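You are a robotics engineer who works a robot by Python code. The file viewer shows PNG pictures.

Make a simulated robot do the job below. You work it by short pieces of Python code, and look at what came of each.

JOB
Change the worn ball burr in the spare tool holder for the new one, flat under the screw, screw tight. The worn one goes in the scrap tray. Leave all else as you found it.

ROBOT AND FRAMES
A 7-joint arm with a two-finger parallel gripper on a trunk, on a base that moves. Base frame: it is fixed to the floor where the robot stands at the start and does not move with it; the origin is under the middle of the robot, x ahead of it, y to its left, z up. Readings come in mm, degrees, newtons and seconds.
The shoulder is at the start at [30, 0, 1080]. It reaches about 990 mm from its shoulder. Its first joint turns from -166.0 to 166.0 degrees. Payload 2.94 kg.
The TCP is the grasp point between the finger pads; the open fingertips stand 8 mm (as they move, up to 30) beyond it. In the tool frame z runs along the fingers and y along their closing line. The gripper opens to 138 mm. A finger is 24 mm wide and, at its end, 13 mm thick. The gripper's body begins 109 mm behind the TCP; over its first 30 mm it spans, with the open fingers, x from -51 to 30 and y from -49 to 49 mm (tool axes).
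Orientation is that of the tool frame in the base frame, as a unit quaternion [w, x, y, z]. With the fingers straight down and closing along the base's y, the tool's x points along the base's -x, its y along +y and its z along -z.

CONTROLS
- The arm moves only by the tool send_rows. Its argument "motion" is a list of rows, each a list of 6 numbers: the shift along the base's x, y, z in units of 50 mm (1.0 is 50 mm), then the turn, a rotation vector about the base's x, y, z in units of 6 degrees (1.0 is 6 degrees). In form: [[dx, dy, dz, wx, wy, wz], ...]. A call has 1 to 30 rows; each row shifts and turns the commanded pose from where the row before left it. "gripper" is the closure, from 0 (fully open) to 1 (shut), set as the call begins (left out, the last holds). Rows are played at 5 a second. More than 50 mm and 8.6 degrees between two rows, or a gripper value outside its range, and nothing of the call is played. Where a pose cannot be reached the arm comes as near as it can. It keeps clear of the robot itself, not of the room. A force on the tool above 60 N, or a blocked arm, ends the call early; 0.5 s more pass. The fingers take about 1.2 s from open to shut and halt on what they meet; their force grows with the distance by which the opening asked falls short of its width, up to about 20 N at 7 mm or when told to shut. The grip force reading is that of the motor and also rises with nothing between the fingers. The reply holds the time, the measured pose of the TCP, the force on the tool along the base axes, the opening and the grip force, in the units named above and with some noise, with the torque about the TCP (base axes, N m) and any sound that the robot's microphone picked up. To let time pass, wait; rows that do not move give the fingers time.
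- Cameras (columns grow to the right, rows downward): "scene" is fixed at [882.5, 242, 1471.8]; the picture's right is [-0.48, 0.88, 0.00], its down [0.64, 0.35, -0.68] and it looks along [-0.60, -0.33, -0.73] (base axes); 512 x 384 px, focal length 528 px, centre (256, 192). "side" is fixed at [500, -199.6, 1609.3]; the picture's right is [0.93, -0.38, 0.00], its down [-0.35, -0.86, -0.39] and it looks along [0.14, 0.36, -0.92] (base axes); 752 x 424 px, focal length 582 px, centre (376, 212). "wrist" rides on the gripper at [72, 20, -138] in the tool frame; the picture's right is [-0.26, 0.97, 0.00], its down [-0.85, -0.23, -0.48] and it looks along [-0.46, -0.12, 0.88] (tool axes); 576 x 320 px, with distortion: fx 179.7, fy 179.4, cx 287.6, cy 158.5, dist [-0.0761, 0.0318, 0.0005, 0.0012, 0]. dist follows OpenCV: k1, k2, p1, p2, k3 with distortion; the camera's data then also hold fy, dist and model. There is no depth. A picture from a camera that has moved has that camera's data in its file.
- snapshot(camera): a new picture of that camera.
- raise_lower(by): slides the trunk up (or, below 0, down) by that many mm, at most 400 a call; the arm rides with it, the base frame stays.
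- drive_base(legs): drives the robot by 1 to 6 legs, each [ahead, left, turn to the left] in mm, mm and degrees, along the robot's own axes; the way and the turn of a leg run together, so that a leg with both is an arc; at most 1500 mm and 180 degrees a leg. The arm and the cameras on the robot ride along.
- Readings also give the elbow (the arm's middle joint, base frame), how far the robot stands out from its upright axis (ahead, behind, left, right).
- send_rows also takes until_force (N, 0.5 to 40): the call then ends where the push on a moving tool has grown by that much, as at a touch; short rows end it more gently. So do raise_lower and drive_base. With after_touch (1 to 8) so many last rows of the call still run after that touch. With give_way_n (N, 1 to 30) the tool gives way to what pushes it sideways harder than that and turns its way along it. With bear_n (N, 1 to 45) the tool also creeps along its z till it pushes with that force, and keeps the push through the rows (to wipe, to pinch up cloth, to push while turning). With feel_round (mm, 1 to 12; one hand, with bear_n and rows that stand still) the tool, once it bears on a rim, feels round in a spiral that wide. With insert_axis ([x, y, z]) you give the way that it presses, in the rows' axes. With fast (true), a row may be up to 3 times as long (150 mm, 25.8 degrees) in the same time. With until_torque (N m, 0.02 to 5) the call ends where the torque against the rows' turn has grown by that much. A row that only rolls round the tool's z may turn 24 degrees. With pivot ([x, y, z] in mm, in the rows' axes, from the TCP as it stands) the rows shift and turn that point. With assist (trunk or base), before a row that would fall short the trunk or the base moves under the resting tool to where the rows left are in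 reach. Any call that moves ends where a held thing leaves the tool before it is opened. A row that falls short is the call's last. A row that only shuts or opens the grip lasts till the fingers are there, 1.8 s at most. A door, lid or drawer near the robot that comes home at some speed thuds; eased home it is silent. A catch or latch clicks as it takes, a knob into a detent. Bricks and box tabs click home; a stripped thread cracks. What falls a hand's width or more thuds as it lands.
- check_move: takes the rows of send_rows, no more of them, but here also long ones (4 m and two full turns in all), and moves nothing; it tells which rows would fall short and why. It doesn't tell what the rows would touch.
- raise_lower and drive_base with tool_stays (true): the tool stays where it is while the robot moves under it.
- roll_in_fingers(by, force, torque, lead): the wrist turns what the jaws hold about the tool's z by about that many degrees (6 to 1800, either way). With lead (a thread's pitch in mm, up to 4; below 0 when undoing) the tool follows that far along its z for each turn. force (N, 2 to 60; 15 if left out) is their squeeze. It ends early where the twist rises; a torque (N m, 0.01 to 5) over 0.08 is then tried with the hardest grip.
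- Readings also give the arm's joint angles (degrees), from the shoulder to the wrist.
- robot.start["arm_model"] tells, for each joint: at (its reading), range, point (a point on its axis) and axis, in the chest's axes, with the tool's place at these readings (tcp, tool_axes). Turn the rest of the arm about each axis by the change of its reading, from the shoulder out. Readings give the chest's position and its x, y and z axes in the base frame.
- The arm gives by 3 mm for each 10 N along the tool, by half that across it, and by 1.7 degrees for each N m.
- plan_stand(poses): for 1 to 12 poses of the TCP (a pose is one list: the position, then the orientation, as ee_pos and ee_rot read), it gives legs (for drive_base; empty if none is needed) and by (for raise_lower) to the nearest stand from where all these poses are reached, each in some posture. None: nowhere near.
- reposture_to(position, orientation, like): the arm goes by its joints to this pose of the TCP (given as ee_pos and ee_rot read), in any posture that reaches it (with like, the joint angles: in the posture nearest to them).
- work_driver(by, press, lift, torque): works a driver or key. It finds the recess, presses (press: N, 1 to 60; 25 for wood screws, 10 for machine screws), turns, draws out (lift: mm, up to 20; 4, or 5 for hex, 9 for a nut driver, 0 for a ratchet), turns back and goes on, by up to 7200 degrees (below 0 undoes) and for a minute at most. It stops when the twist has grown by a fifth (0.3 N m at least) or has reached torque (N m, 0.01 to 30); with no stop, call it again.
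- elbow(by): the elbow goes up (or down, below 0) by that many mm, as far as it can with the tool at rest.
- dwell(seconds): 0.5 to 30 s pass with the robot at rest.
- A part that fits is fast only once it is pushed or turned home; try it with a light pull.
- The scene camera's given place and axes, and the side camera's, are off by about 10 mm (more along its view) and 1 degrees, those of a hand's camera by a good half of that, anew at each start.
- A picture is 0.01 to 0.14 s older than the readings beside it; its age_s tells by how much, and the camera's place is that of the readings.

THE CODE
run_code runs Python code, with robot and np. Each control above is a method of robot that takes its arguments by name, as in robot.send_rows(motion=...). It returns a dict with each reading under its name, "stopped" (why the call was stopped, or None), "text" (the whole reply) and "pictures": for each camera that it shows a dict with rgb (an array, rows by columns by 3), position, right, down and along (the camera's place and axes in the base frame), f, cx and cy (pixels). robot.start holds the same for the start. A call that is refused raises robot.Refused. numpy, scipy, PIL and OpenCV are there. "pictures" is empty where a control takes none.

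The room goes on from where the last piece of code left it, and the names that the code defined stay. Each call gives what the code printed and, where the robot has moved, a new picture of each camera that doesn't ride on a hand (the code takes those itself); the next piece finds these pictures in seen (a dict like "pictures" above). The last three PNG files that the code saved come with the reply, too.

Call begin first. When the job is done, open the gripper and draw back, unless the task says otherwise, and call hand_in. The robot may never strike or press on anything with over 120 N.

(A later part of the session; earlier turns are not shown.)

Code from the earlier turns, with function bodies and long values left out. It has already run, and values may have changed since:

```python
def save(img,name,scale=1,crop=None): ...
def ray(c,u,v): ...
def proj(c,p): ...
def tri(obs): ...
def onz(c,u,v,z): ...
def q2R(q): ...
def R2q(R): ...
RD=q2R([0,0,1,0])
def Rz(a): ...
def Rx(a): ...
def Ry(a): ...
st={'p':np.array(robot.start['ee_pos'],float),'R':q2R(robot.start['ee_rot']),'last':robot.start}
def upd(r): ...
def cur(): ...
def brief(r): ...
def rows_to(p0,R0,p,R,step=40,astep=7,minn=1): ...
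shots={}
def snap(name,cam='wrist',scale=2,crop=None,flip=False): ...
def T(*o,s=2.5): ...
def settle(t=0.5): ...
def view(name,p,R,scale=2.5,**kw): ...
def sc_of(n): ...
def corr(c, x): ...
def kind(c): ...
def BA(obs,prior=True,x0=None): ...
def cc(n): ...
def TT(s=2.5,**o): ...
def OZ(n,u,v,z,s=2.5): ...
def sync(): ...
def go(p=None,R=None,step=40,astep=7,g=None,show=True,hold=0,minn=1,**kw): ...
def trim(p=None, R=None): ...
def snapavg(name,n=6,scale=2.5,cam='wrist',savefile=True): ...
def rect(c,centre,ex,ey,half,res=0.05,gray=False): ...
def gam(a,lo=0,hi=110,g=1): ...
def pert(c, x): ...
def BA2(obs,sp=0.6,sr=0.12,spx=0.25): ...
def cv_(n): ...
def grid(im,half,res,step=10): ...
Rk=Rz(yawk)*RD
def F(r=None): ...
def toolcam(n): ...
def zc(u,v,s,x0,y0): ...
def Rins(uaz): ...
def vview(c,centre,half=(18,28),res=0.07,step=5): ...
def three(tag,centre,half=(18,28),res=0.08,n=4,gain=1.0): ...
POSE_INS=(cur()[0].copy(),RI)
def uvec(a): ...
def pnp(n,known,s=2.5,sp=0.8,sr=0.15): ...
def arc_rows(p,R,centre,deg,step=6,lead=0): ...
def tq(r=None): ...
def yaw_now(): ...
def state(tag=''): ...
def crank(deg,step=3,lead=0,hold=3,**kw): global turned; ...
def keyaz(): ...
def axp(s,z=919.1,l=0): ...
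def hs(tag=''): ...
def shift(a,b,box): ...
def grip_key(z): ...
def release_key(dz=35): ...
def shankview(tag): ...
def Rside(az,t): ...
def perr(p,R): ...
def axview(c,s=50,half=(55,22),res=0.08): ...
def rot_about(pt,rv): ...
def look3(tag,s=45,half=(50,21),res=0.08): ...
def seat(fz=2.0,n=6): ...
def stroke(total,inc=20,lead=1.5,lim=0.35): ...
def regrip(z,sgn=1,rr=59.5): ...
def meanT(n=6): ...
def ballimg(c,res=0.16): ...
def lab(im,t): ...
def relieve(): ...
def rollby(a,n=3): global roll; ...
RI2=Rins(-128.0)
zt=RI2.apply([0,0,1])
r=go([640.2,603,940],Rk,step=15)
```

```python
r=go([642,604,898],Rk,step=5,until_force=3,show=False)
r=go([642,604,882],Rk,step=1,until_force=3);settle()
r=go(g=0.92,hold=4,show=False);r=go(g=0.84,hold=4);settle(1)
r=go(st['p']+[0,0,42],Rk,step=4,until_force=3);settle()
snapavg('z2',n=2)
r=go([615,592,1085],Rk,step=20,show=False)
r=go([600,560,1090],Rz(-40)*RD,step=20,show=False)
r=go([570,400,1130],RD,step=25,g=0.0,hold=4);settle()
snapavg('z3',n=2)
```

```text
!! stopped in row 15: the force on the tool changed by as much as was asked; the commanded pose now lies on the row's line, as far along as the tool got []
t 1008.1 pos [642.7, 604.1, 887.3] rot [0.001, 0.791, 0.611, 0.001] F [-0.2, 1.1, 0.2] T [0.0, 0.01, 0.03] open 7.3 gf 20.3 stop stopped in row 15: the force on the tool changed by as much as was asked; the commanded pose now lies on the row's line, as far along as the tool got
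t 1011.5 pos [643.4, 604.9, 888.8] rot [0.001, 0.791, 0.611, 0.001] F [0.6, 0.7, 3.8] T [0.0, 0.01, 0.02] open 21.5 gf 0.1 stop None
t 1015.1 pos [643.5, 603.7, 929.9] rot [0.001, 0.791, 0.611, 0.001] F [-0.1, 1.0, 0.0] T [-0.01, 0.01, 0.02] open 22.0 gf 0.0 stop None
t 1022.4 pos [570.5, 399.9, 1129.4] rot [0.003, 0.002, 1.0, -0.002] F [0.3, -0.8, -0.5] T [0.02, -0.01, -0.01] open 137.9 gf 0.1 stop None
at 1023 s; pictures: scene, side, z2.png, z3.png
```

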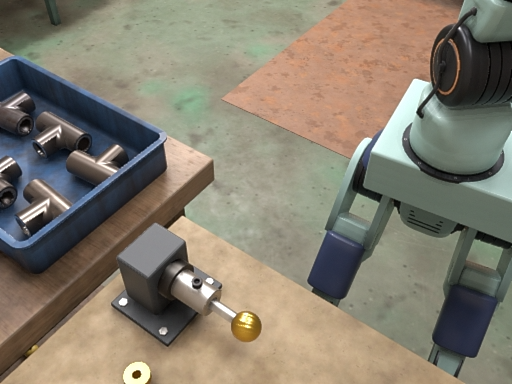

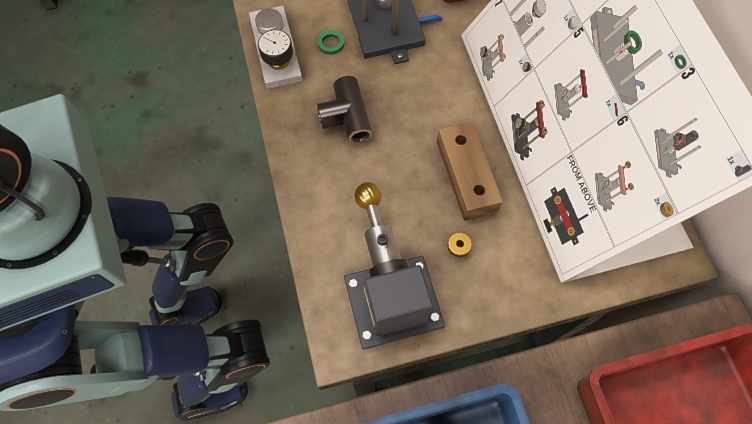

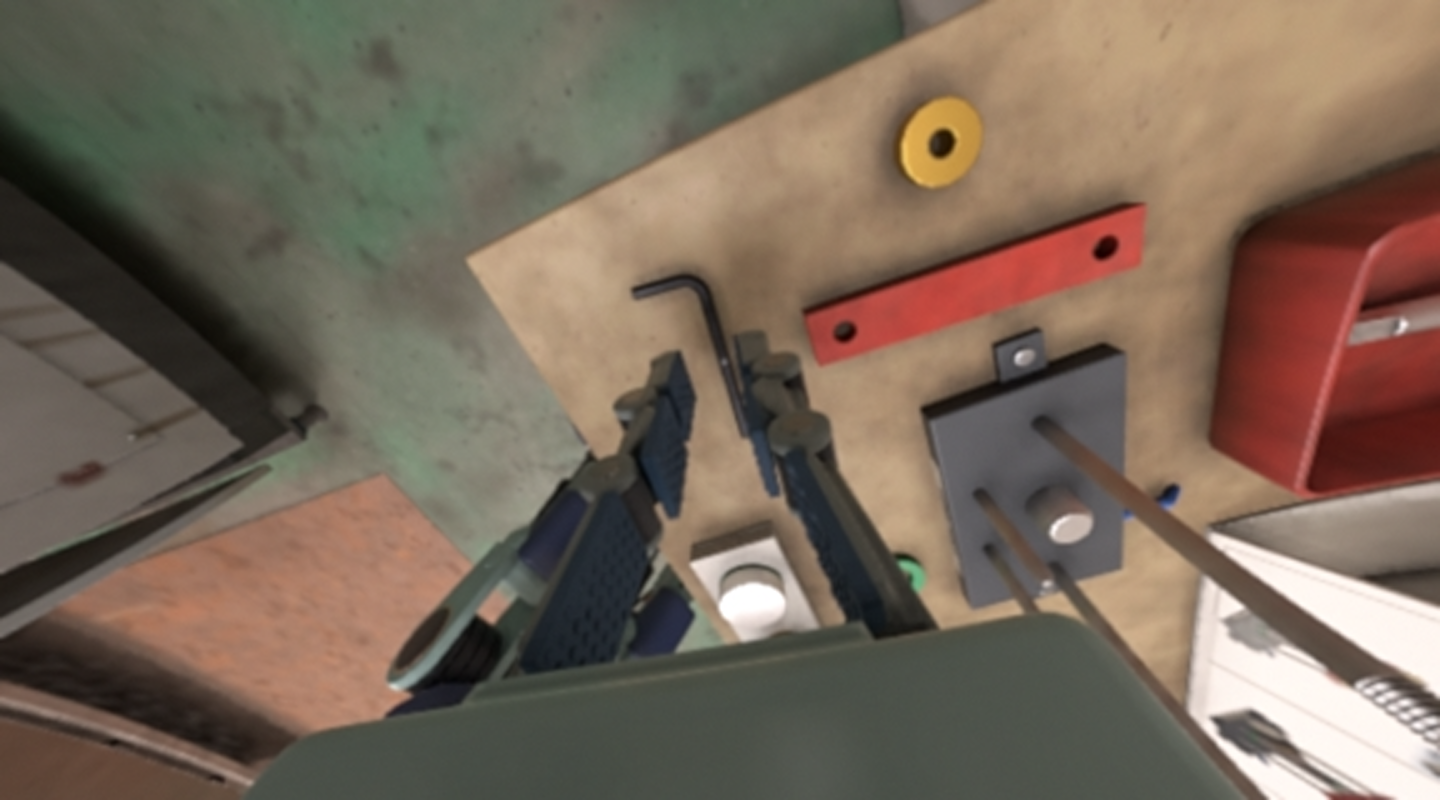

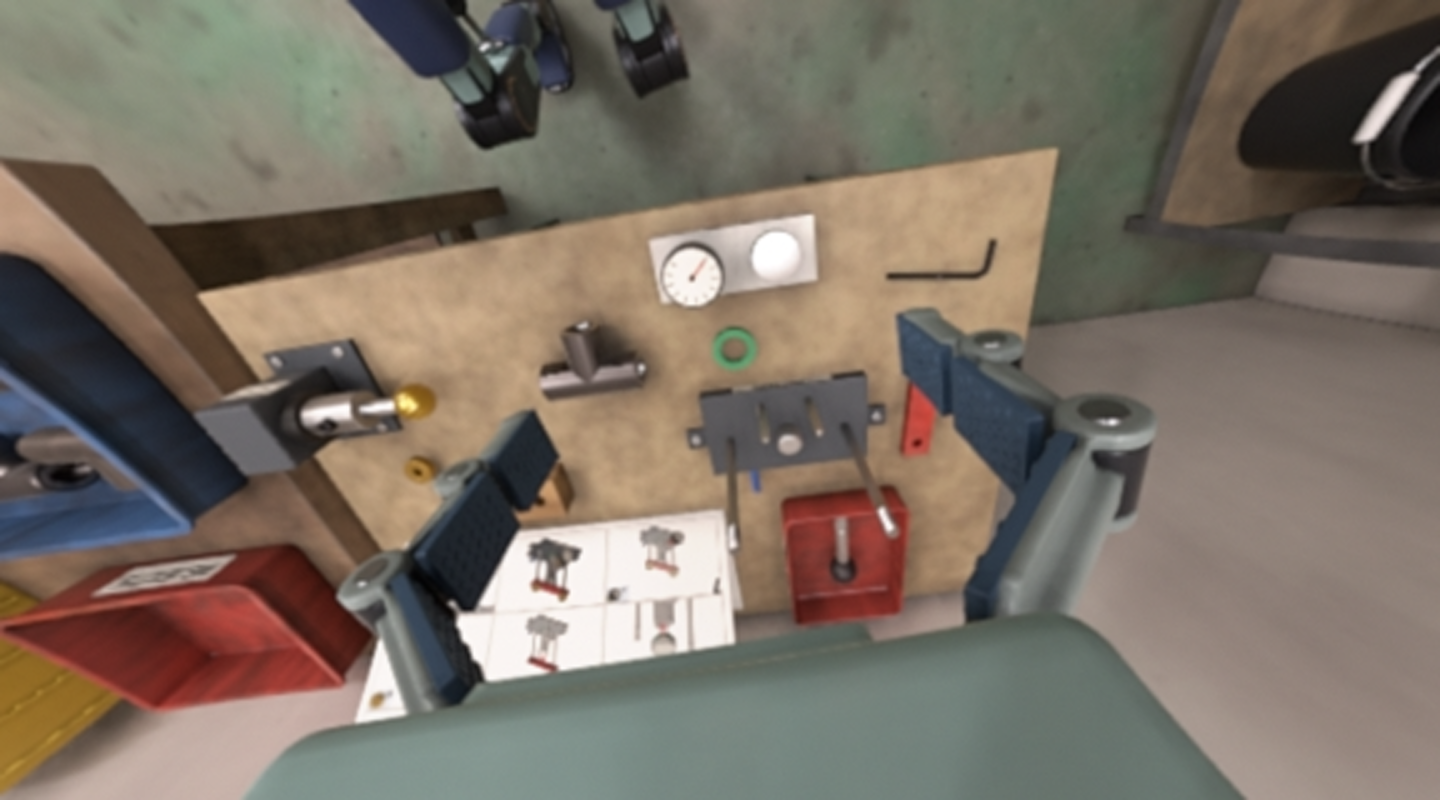

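```python
r = robot.dwell(seconds=0.5)
print(r["text"])
from PIL import Image
for cam in ("scene","side","wrist"):
    s = robot.snapshot(camera=cam)
    im = Image.fromarray(np.asarray(s["pictures"][cam]["rgb"]).astype(np.uint8))
    im = im.resize((im.width*2, im.height*2), Image.LANCZOS)
    im.save(f"final_{cam}.png")
```

```text
time: 1023.4
ee_pos: [570.6, 400.0, 1129.4]
ee_rot: [0.003, 0.002, 1.0, -0.002]
wrist_force: [-0.1, -0.3, 0.0]
mean force: [0.0, -0.18, -0.08]
ft_torque: [0.0, -0.03, 0.0]
opening: 137.9
gripper_force: 0.0
joint angles: [-36.9, 3.3, -12.1, 98.9, 0.4, 77.7, 24.8]
elbow: [247.9, 255.0, 1442.8]
trunk travel left (down, up): [-304.0, 149.0]
robot x, y, heading: [172.7, 227.8, -0.0]
stands out: [447.0, 283.0, 283.0, 283.0]
chest position: [171.6, 229.7, 1084.4]
chest axes: [[1.0, -0.002, 0.0], [0.002, 1.0, 0.0], [0.0, 0.0, 1.0]]
stops so far: 1
at 1023 s; pictures: scene, side, final_scene.png, final_side.png, final_wrist.png
```

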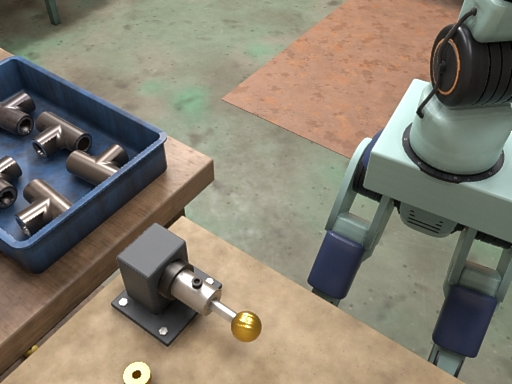

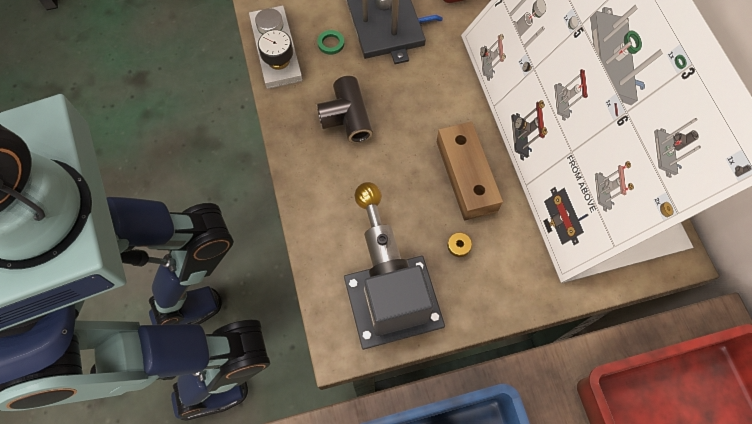

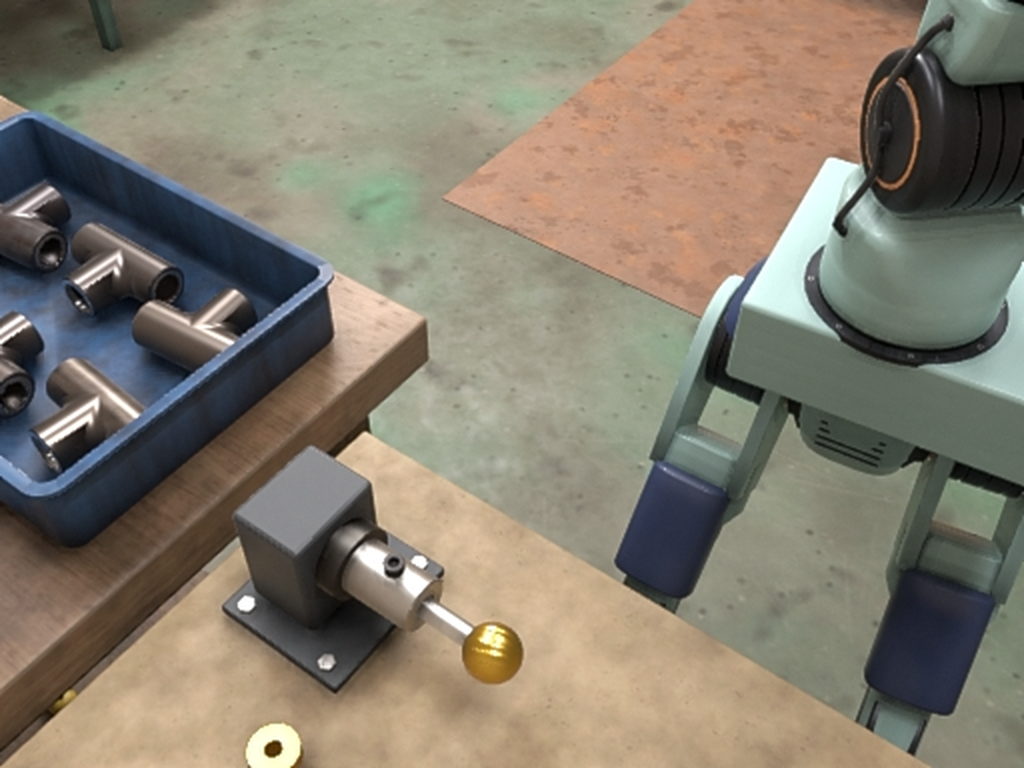

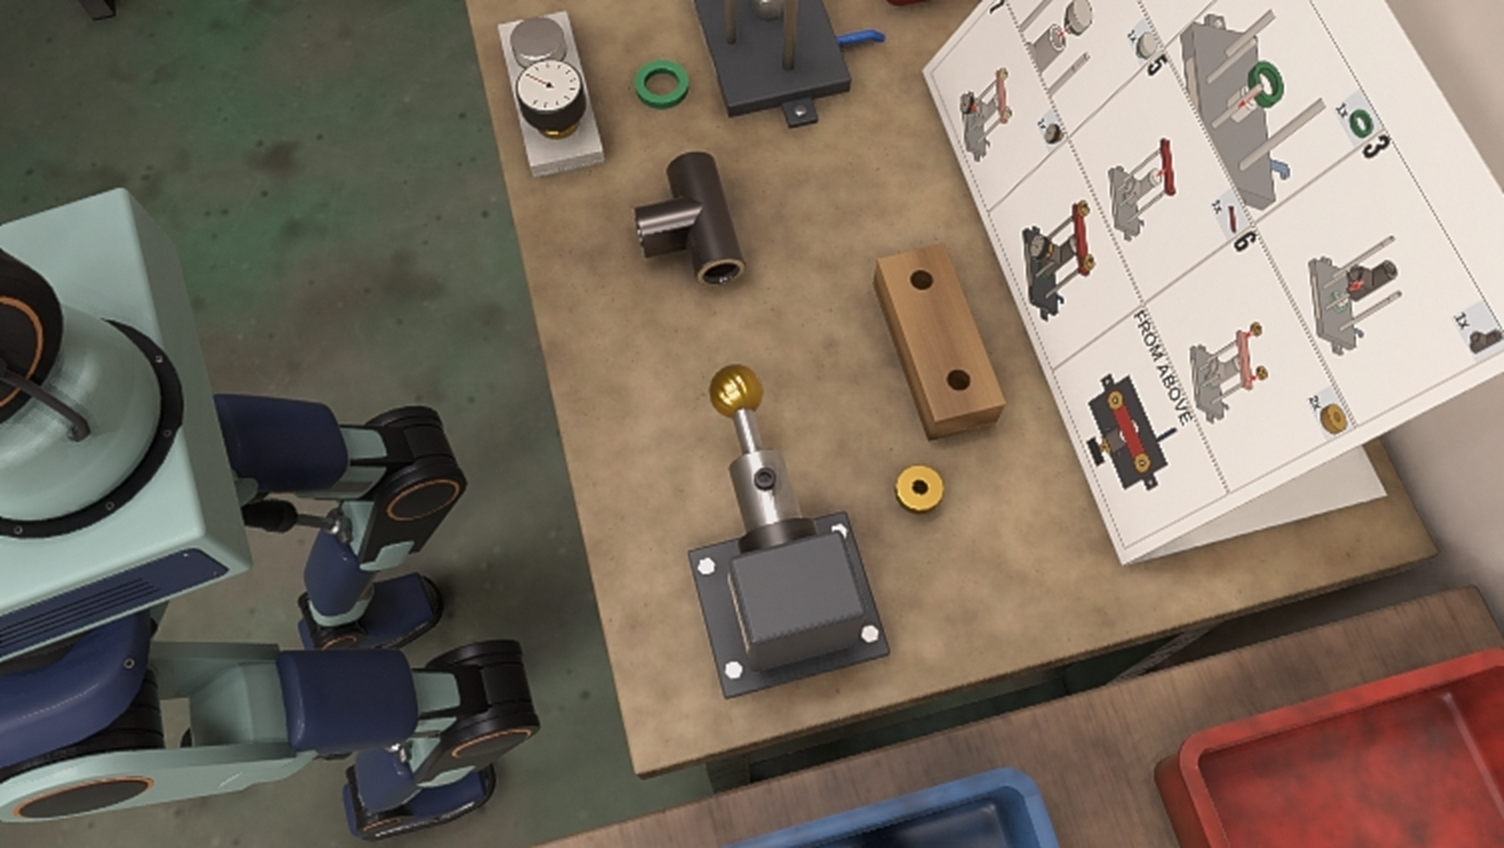

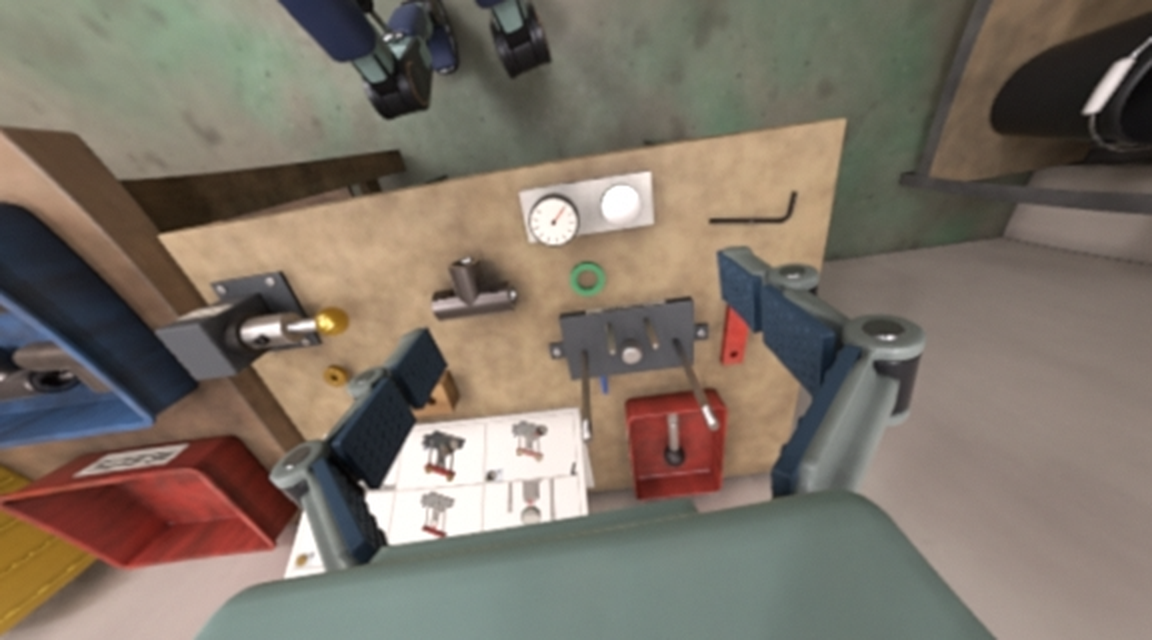

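Request:
hand_in()

```text
Handed in.
```

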